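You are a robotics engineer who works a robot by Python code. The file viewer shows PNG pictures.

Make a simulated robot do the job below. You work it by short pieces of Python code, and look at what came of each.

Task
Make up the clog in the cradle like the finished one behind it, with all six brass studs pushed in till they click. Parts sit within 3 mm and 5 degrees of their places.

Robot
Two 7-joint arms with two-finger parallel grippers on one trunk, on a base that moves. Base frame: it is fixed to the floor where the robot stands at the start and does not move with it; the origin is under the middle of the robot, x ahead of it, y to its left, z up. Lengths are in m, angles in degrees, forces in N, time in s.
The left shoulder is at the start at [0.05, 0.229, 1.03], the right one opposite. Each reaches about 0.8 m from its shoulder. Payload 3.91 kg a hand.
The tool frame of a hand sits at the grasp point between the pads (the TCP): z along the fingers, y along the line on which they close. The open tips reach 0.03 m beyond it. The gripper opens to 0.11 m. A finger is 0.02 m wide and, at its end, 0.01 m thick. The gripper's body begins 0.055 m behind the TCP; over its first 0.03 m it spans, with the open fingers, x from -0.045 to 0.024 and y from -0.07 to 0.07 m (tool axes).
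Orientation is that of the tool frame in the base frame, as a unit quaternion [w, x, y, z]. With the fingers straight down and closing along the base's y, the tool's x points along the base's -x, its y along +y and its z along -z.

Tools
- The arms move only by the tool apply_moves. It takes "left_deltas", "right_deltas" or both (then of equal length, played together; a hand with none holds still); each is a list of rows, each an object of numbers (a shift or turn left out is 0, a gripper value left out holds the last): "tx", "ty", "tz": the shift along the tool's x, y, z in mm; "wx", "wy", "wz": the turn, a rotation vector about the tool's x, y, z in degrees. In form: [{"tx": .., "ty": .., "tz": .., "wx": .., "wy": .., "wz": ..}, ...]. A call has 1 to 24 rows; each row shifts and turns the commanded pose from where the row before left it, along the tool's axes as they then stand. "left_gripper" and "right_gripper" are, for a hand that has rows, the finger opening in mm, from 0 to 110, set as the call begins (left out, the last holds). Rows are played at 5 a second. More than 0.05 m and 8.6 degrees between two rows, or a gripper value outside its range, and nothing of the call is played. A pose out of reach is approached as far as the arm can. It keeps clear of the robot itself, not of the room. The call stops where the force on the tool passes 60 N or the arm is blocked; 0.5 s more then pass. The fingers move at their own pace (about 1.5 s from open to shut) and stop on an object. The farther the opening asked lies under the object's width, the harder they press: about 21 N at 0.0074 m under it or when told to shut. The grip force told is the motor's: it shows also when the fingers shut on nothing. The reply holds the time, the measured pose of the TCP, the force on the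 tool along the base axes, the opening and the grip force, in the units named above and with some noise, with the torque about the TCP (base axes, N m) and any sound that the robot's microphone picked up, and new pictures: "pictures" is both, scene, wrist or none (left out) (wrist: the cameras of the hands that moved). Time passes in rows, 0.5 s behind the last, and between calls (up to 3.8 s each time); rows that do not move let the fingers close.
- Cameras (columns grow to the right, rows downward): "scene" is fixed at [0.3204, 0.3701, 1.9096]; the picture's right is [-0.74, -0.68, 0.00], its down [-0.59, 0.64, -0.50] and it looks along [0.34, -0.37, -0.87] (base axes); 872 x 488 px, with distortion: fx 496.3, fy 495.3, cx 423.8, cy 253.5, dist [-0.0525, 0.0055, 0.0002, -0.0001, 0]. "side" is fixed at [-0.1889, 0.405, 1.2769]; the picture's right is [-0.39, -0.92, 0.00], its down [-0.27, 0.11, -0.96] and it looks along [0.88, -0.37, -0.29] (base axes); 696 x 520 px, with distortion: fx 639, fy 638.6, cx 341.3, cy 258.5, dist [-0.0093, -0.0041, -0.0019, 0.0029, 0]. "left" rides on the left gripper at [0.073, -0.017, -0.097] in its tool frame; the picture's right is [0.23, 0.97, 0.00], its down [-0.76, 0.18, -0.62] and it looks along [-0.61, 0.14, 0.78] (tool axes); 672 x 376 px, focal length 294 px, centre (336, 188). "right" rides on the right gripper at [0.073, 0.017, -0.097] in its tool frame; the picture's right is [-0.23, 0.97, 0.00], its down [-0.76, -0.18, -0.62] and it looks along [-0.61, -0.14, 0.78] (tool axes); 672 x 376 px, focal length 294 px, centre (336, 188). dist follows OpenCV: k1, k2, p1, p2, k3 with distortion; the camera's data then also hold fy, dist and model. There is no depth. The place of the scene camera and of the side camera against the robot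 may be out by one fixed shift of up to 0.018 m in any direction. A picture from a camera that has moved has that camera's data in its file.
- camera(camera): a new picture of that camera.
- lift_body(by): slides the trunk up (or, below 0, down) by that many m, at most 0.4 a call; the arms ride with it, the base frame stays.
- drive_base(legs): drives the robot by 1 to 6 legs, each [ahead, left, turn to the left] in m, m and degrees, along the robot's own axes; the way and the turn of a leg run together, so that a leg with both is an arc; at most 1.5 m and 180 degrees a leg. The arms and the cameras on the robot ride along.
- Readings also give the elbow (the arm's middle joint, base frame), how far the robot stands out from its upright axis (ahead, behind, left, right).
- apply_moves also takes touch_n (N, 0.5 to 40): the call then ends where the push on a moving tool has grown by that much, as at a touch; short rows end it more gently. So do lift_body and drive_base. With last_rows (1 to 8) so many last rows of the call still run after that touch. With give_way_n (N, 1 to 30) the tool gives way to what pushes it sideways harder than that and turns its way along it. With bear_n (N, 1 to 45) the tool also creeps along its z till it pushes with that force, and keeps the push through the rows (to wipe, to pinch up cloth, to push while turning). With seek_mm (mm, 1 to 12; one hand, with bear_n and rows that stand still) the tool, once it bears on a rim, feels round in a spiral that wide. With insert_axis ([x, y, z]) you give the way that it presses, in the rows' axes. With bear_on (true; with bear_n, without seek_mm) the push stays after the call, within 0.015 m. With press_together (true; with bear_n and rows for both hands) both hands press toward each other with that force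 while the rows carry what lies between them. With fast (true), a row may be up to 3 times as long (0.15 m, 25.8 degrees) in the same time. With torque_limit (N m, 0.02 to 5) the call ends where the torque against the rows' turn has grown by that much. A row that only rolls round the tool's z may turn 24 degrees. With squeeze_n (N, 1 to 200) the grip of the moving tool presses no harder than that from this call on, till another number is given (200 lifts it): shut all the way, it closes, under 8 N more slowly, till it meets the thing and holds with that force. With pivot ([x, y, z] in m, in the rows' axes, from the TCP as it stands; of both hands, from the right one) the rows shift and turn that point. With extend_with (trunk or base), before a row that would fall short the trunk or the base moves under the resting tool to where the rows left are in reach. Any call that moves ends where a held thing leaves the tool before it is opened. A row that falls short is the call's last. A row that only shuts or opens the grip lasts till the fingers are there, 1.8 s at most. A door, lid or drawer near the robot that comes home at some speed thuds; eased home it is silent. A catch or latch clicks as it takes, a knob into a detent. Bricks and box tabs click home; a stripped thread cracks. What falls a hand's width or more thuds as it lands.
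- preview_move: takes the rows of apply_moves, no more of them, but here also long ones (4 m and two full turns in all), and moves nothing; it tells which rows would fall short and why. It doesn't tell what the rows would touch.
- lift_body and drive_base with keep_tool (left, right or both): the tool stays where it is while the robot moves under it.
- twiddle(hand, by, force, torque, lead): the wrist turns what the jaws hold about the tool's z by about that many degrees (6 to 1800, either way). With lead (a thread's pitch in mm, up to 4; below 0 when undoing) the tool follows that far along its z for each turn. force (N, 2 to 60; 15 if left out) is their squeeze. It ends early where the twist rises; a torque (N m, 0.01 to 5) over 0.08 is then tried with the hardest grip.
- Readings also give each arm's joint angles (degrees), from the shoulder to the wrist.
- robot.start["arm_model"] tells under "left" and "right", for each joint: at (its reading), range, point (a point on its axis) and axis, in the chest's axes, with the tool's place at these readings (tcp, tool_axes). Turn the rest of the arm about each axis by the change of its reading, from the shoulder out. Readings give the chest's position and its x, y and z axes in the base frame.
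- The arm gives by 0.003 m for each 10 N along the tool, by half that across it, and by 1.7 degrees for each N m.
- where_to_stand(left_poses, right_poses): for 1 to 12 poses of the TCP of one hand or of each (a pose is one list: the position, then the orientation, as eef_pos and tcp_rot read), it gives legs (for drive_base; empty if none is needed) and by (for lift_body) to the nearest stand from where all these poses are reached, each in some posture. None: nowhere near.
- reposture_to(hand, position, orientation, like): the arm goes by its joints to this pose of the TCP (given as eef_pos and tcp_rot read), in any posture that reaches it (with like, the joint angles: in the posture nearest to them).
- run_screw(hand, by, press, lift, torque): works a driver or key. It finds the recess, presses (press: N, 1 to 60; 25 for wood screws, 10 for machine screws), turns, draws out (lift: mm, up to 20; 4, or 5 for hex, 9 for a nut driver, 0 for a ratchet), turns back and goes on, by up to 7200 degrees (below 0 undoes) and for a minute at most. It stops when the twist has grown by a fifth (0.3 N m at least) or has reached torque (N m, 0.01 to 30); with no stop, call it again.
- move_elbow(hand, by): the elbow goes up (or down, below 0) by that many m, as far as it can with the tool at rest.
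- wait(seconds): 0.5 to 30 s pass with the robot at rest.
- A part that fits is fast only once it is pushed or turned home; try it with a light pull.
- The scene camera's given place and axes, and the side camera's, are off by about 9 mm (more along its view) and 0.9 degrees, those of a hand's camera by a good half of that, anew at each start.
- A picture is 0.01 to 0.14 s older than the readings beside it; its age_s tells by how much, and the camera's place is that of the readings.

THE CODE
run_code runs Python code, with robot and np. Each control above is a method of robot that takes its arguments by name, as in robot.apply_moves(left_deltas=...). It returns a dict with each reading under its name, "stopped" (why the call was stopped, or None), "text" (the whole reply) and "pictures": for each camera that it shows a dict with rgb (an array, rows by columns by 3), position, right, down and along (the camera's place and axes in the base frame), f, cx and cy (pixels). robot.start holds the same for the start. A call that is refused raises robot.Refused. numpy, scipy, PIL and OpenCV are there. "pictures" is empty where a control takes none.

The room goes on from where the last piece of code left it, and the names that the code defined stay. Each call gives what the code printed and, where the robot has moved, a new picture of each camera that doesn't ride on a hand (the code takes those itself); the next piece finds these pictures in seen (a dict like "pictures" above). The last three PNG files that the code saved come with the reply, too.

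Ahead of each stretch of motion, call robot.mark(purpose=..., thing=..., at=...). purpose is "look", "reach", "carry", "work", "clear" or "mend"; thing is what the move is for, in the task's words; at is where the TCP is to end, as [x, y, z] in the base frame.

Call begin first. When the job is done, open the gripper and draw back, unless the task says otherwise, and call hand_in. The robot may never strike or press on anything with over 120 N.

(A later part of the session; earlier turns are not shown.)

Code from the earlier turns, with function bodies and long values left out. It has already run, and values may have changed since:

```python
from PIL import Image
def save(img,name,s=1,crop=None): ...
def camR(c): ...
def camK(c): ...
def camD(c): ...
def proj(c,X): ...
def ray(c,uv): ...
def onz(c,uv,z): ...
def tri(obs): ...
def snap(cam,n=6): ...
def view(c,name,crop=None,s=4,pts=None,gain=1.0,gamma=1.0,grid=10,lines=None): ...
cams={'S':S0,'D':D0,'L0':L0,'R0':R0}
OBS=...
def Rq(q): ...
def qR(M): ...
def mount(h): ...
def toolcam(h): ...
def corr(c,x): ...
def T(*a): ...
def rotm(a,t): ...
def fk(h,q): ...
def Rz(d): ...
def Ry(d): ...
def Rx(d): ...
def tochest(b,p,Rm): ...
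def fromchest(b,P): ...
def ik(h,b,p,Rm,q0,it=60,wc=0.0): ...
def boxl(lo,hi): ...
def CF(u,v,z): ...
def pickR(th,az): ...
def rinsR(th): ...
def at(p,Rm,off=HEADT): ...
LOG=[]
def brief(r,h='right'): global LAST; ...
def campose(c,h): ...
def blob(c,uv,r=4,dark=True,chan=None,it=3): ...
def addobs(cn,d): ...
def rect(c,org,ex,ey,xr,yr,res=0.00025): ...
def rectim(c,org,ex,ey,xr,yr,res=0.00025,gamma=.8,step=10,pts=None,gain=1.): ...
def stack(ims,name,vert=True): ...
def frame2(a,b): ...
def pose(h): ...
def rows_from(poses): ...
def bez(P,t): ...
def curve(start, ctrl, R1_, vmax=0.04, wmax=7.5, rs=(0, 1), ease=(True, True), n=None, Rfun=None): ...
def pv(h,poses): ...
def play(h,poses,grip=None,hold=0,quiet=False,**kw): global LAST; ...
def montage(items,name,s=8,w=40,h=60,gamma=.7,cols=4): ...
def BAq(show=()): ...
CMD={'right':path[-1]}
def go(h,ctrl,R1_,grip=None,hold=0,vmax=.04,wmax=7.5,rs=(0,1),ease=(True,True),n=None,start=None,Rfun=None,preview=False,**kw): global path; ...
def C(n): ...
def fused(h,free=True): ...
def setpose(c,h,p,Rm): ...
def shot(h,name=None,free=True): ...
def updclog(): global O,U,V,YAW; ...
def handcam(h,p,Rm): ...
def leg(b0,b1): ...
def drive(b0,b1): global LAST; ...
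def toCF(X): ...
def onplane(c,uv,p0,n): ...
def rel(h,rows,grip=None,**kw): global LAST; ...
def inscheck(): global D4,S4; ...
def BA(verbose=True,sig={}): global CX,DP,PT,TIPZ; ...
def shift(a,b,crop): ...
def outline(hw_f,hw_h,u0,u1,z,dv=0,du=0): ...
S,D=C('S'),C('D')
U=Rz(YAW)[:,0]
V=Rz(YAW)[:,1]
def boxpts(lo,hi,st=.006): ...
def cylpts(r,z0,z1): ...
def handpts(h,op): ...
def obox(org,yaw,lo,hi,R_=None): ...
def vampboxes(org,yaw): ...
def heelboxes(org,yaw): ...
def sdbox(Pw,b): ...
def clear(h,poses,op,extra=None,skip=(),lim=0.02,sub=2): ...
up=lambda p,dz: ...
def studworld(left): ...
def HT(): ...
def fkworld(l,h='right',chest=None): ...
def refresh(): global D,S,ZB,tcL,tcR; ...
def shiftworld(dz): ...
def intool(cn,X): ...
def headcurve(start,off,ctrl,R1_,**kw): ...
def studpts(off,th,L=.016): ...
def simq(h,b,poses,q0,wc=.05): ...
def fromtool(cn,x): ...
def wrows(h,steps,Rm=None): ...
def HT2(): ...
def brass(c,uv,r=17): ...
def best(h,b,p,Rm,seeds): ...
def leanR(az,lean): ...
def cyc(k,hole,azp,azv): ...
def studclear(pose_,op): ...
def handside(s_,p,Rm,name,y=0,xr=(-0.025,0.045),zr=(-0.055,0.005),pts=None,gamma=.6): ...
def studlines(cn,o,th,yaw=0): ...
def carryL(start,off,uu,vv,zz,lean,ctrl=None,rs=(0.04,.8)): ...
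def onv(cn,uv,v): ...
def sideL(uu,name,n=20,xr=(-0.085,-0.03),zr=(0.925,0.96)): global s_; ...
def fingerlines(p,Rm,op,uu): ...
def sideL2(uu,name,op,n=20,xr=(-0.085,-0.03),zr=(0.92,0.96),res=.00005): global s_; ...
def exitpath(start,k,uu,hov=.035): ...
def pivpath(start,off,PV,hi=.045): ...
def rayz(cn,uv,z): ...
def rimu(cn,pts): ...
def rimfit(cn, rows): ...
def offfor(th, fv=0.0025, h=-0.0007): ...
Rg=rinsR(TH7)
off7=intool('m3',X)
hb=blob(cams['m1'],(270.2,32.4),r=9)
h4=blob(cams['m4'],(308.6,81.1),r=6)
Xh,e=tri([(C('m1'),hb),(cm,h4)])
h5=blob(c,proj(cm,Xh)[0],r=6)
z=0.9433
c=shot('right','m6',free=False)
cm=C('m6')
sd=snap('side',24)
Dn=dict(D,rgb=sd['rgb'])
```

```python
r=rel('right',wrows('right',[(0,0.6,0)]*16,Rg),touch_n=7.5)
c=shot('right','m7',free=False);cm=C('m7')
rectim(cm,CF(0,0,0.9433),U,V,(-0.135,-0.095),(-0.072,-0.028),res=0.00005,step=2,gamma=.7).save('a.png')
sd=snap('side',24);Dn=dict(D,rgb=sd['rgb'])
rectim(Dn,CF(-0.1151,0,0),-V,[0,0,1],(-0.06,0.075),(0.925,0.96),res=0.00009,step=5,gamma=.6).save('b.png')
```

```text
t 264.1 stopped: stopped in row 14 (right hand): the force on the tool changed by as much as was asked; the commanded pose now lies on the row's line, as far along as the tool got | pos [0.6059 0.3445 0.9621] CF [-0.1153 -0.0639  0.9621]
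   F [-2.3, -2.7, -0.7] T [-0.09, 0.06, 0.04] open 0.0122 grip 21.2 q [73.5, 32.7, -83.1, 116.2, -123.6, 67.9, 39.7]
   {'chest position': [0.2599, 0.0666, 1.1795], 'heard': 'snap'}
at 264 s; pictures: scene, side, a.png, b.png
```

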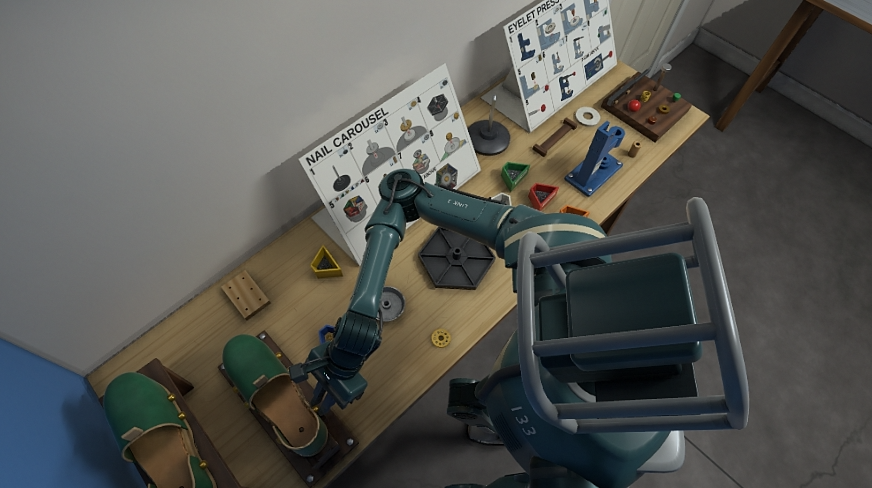

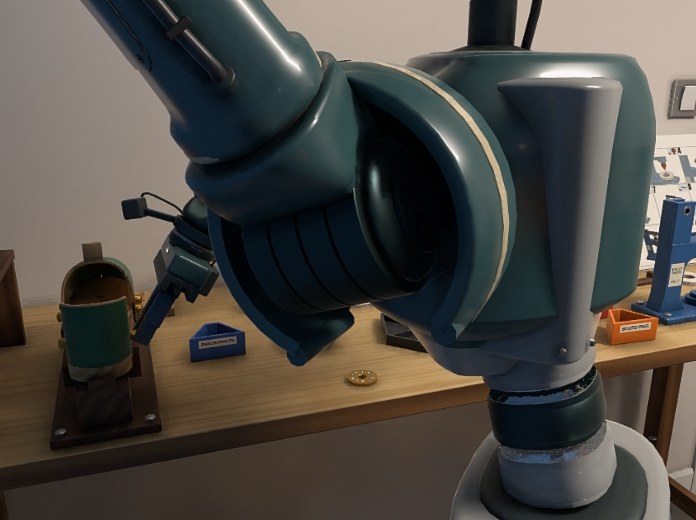

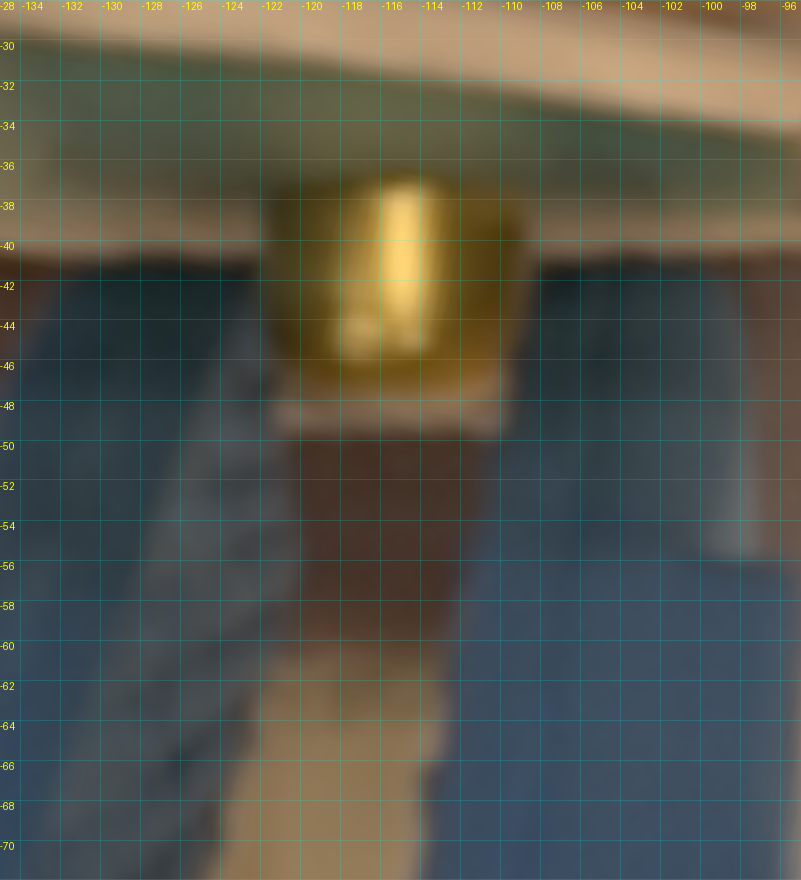

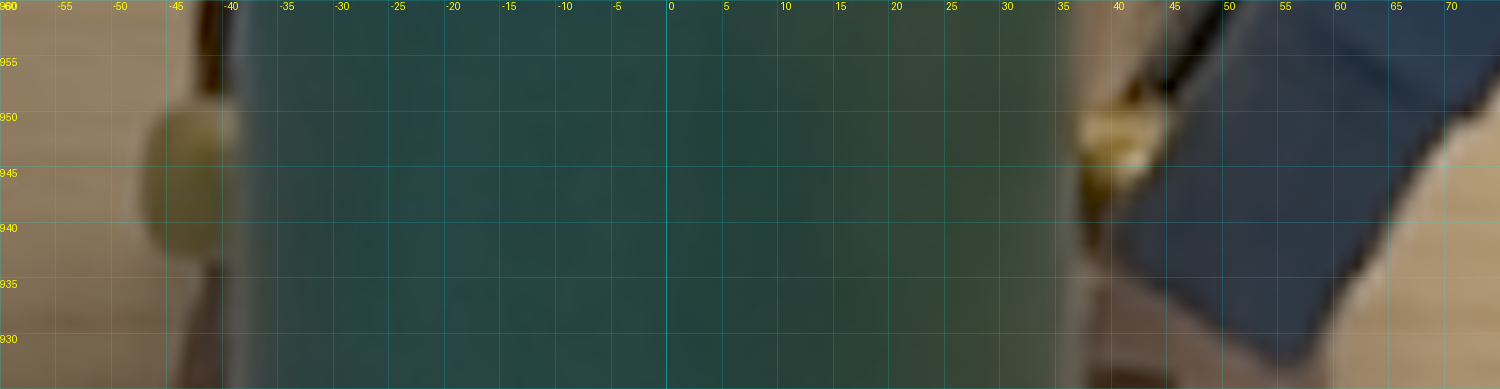

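```python
p0,Rm0=fused('right',False)
Pend=CF(-0.085,-0.125,1.075)
robot.mark(purpose='clear',thing='right heel stud of the finished clog',at=[float(x) for x in Pend])
r=rel('right',[{}],grip=26)
st=fused('right',False);p0=st[0]
Rend=rinsR(62)
pth=curve(st,[p0-Rg[:,2]*0.03-V*0.012,CF(-0.105,-0.12,1.03),Pend],Rend,vmax=.025,rs=(0.3,1))
print(len(pth)-1);clear('right',pth,26)
o=simq('right',(0.26,0.0668,40.2,1.18),pth,LAST['right_joint angles']);print([ (np.round(x[0]).tolist(),round(x[2]),np.round(x[3],2).tolist()) for x in o[::3]+[o[-1]]])
pv('right',pth)
```

```text
t 264.7 stopped: None | pos [0.6072 0.3451 0.9627] CF [-0.1139 -0.0632  0.9627]
   F [0.1, -0.6, -0.2] T [0.01, 0.0, -0.01] open 0.0265 grip 0.1 q [73.5, 32.7, -83.1, 116.0, -123.5, 67.8, 39.5]
   {'chest position': [0.2601, 0.0668, 1.1796]}
8
clearance mm (row): {'fing-cradle': (np.float64(18.3), 0.0), 'fing-sole': (np.float64(5.1), 0.0), 'fing-heel': (np.float64(2.1), 0.0)}
[([74.0, 33.0, -83.0, 116.0, -123.0, 67.0, 39.0], 28, [0.74, -0.02, 1.11]), ([78.0, 38.0, -82.0, 122.0, -118.0, 70.0, 40.0], 22, [0.75, -0.05, 1.13]), ([87.0, 42.0, -78.0, 124.0, -103.0, 76.0, 36.0], 20, [0.76, -0.07, 1.17]), ([90.0, 43.0, -77.0, 122.0, -99.0, 77.0, 34.0], 22, [0.76, -0.07, 1.18])]
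8 rows; every row is in reach
at 265 s; pictures: scene, side
```

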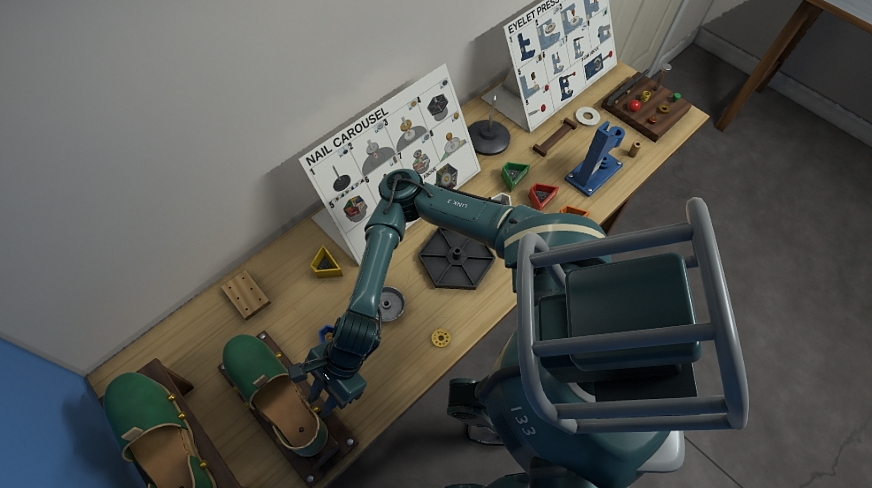

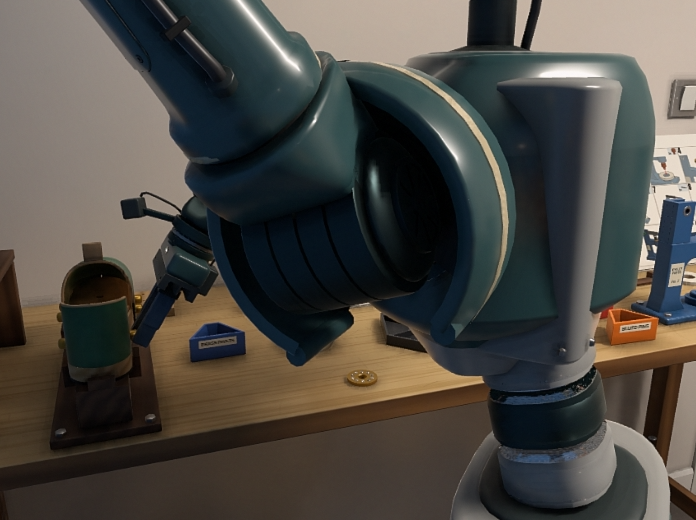

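```python
Pend=CF(-0.06,-0.12,1.075);Rend=rinsR(46)
pth=curve(st,[p0-Rg[:,2]*0.03-V*0.012,CF(-0.105,-0.115,1.03),Pend],Rend,vmax=.025,rs=(0.3,1))
clear('right',pth,26)
o=simq('right',(0.26,0.0668,40.2,1.18),pth,LAST['right_joint angles']);print([ (np.round(x[0]).tolist(),round(x[2]),np.round(x[3],2).tolist()) for x in o[::3]+[o[-1]]])
assert min(x[2] for x in o)>8
robot.mark(purpose='clear',thing='finished clog',at=[float(x) for x in Pend])
r=play('right',pth);CMD['right']=pth[-1]
c=shot('right','end');view(c,'a.png',s=2,gamma=.75,grid=0)
sd=snap('side',24);view(sd,'b.png',(45,235,165,400),s=7,gamma=.6)
sc=snap('scene',24);view(sc,'c.png',(90,315,370,488),s=5,gamma=.7,grid=0)
```

```text
clearance mm (row): {'fing-cradle': (np.float64(18.3), 0.0), 'fing-sole': (np.float64(5.1), 0.0), 'fing-heel': (np.float64(2.1), 0.0)}
[([74.0, 33.0, -83.0, 116.0, -123.0, 67.0, 39.0], 28, [0.74, -0.02, 1.11]), ([78.0, 39.0, -82.0, 123.0, -119.0, 69.0, 40.0], 21, [0.75, -0.05, 1.13]), ([81.0, 50.0, -76.0, 128.0, -114.0, 63.0, 35.0], 16, [0.75, -0.11, 1.15]), ([82.0, 52.0, -74.0, 127.0, -110.0, 62.0, 32.0], 17, [0.75, -0.12, 1.16])]
t 266.7 stopped: None | pos [0.6579 0.2841 1.0745] err mm [ 0.7 -0.7 -0.5] rot err [ 0.34 -0.07  0.3 ]
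   F [0.0, -0.2, 0.3] T [0.0, 0.01, -0.04] open 0.0265 grip 0.0 q [78.5, 52.4, -70.4, 127.8, -110.8, 63.6, 31.1] elbow [0.7524, -0.124, 1.1474]
   {"right joints allow a turn about the tool's z of": [170.0, -210.0], 'chest position': [0.2601, 0.0666, 1.1795]}
at 267 s; pictures: scene, side, a.png, b.png, c.png
```

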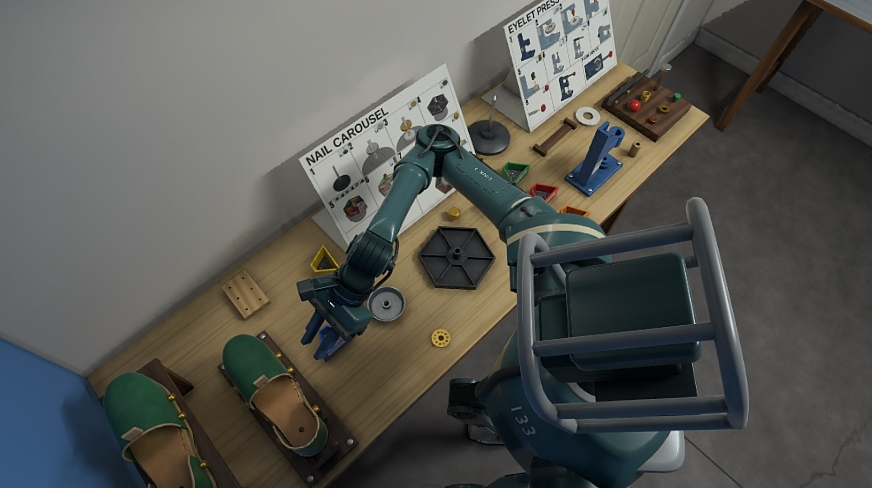

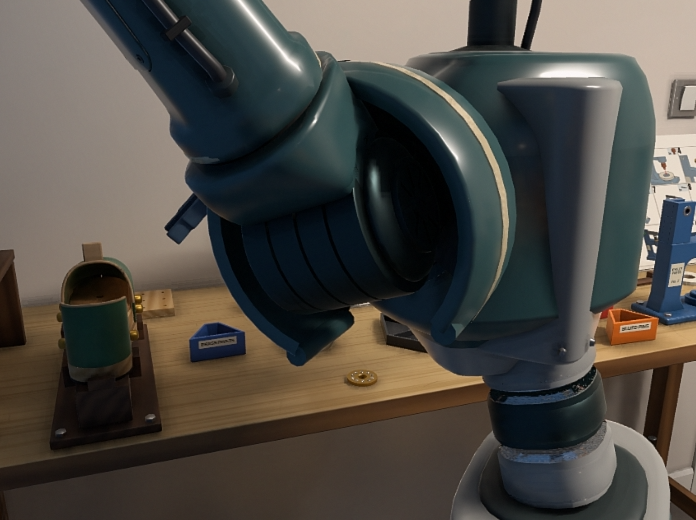

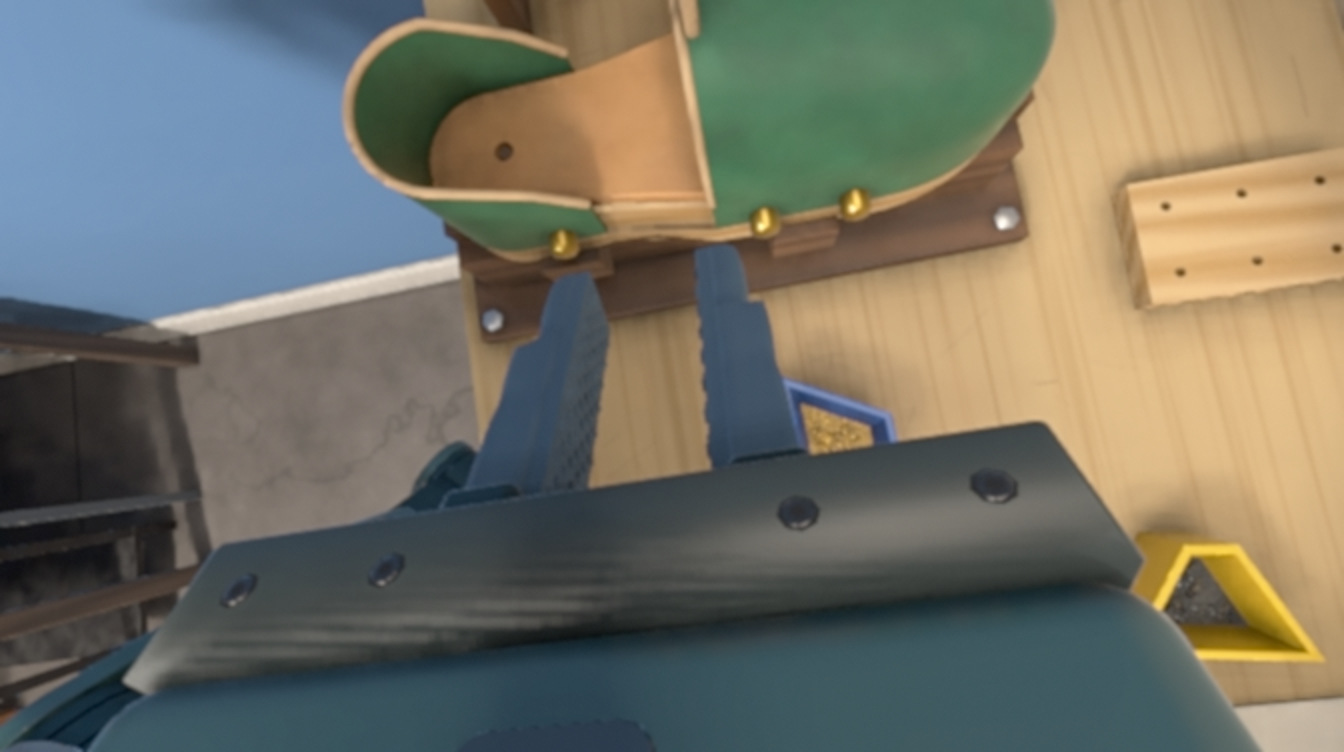

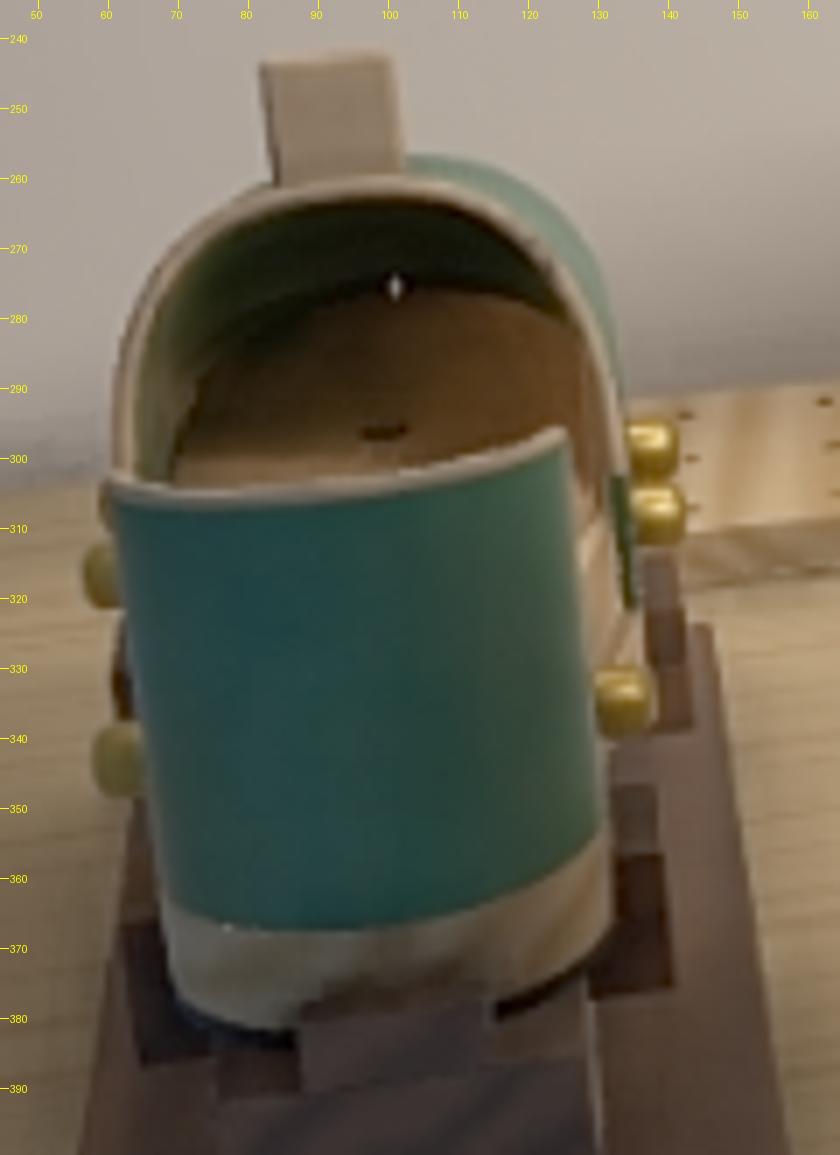

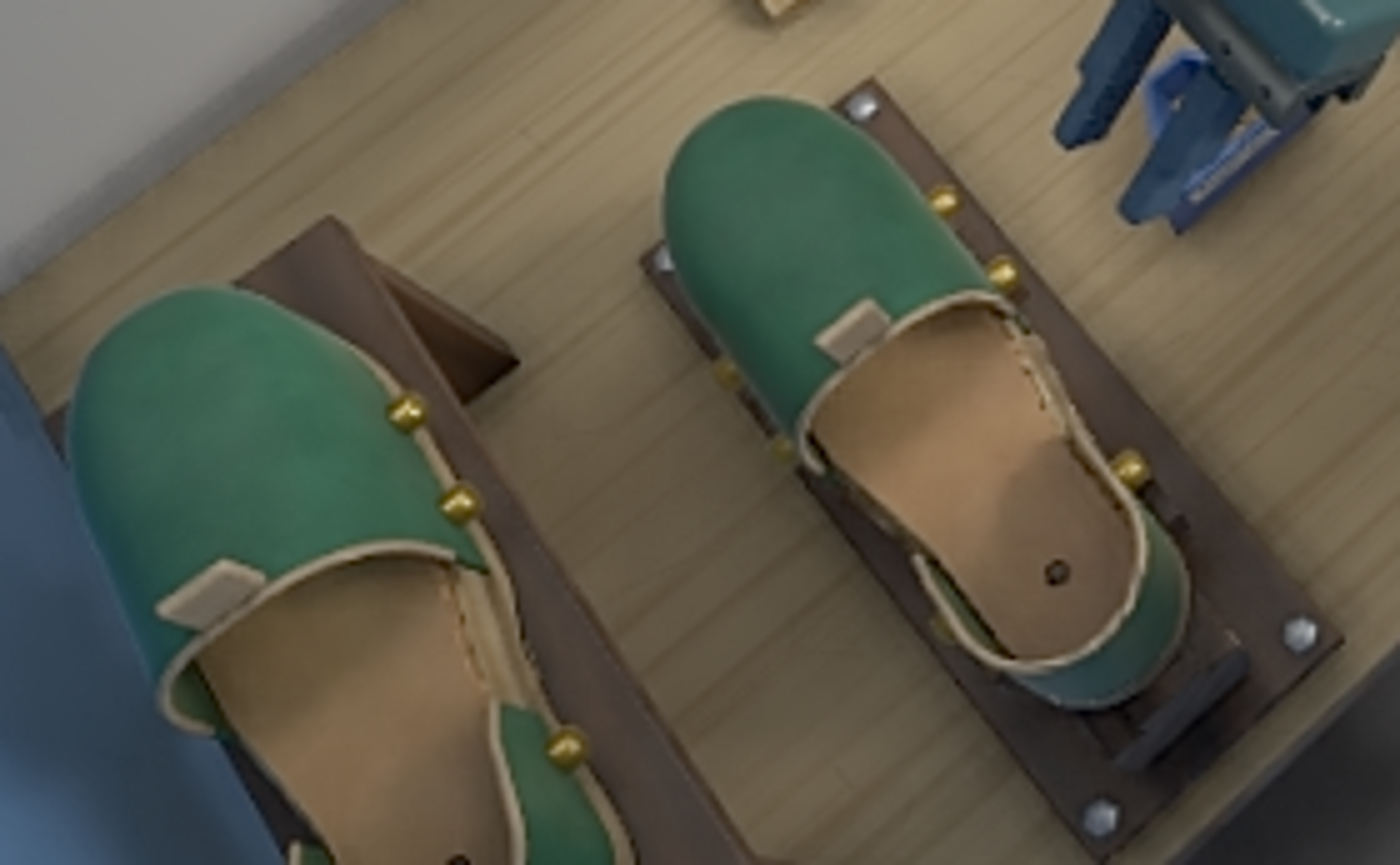

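```python
print([(L['clock'],L['heard'],np.round(toCF(np.array(L['right_eef_pos']))[:2],3).tolist()) for L in LOG if L.get('heard')])
print('max force',max(np.linalg.norm(L[k]) for L in LOG for k in('right_force','left_force') if k in L))
Dn=dict(D,rgb=sd['rgb'])
ims=[rectim(Dn,CF(u,0,0),-V,[0,0,1],(-0.07,0.07),(0.932,0.956),res=0.0001,step=5,gamma=.6) for u in (0.019,-0.021,-0.115)]
W=Image.new('RGB',(ims[0].width,sum(i.height+6 for i in ims)))
for k,i in enumerate(ims):W.paste(i,(0,k*(i.height+6)))
W.save('a.png')
view(cams['end'],'b.png',(255,80,455,145),s=7,gamma=.75,grid=0)
im0=Image.fromarray(np.clip(cams['S']['rgb'],0,255).astype(np.uint8));im1=Image.fromarray(np.clip(sc['rgb'],0,255).astype(np.uint8))
W=Image.new('RGB',(872,976));W.paste(im0,(0,0));W.paste(im1,(0,488));W.resize((1308,1464)).save('c.png')
```

```text
[(102.8, 'snap', [0.019, -0.074]), (104.5, 'pop', [0.02, -0.079]), (106.8, 'snap', [0.019, -0.074]), (124.5, 'snap', [-0.02, -0.074]), (141.5, 'snap', [-0.114, -0.066]), (167.9, 'pop', [-0.115, 0.061]), (184.9, 'snap', [-0.116, 0.046]), (213.0, 'snap', [-0.022, 0.059]), (238.0, 'snap', [0.019, 0.056]), (264.1, 'snap', [-0.116, -0.065])]
max force 22.380795338861397
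at 267 s; pictures: a.png, b.png, c.png
```

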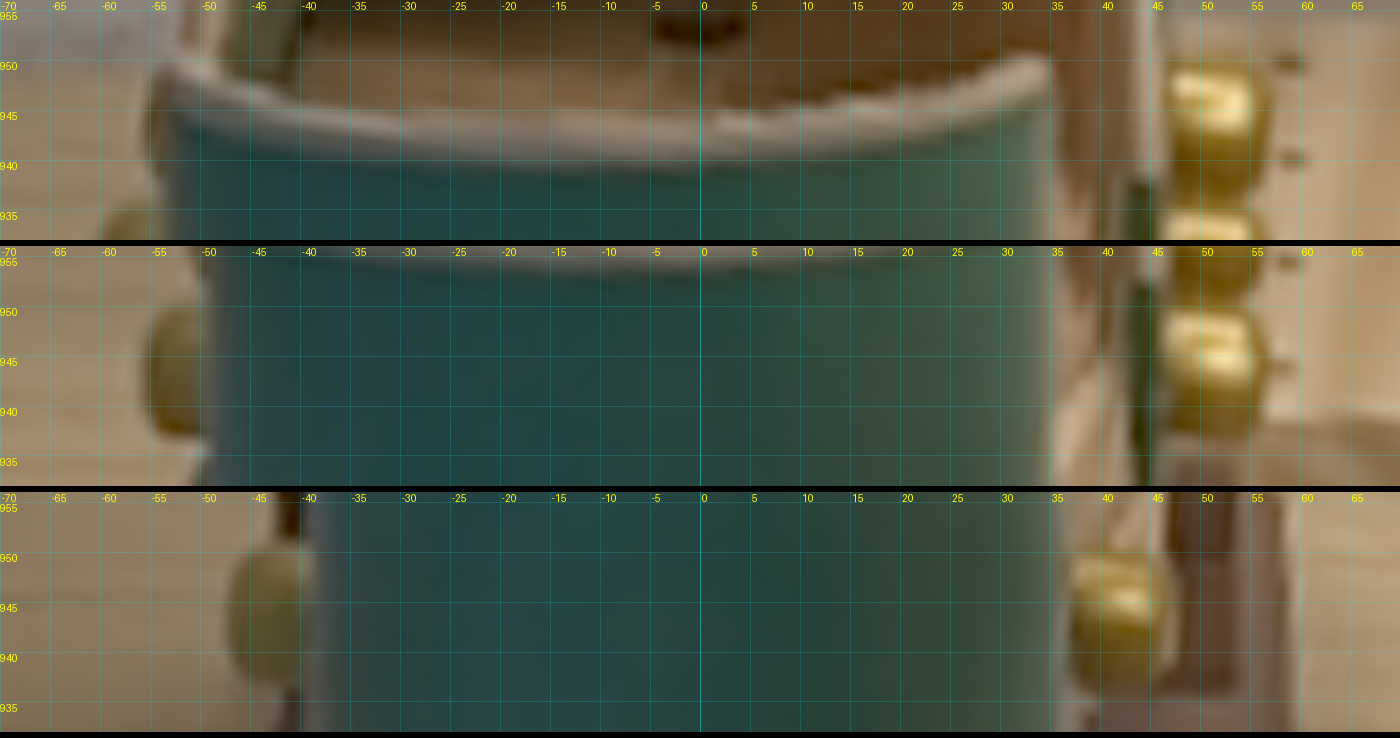

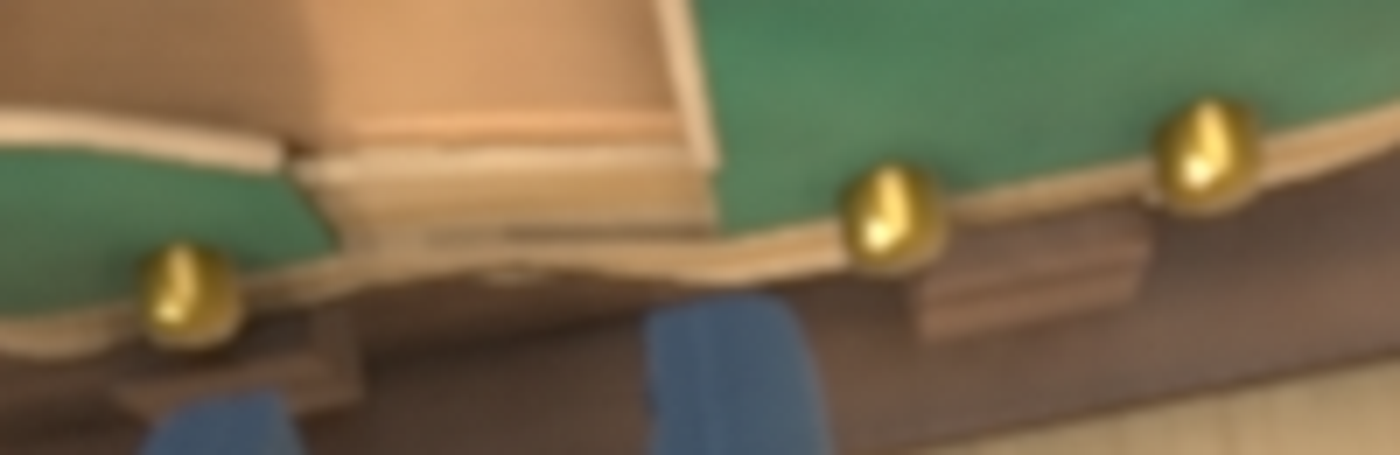

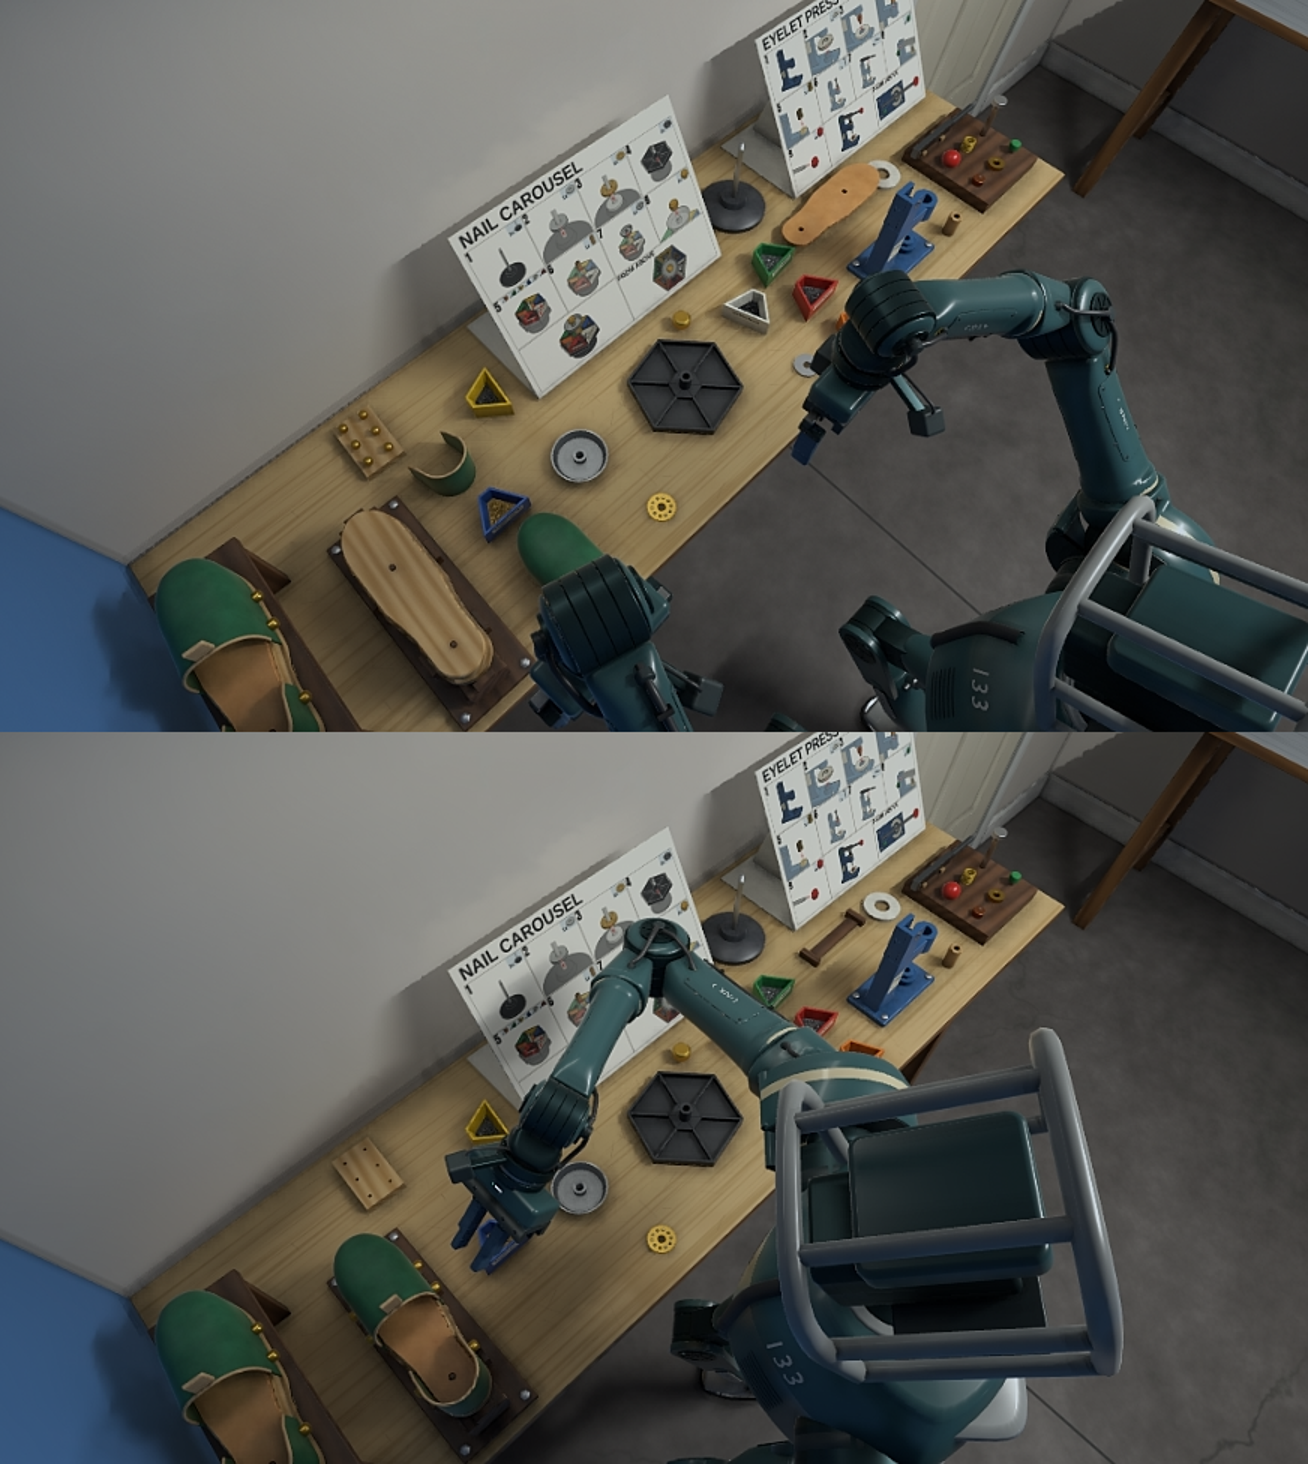

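Request:
hand_in()

```text
Handed in.
```

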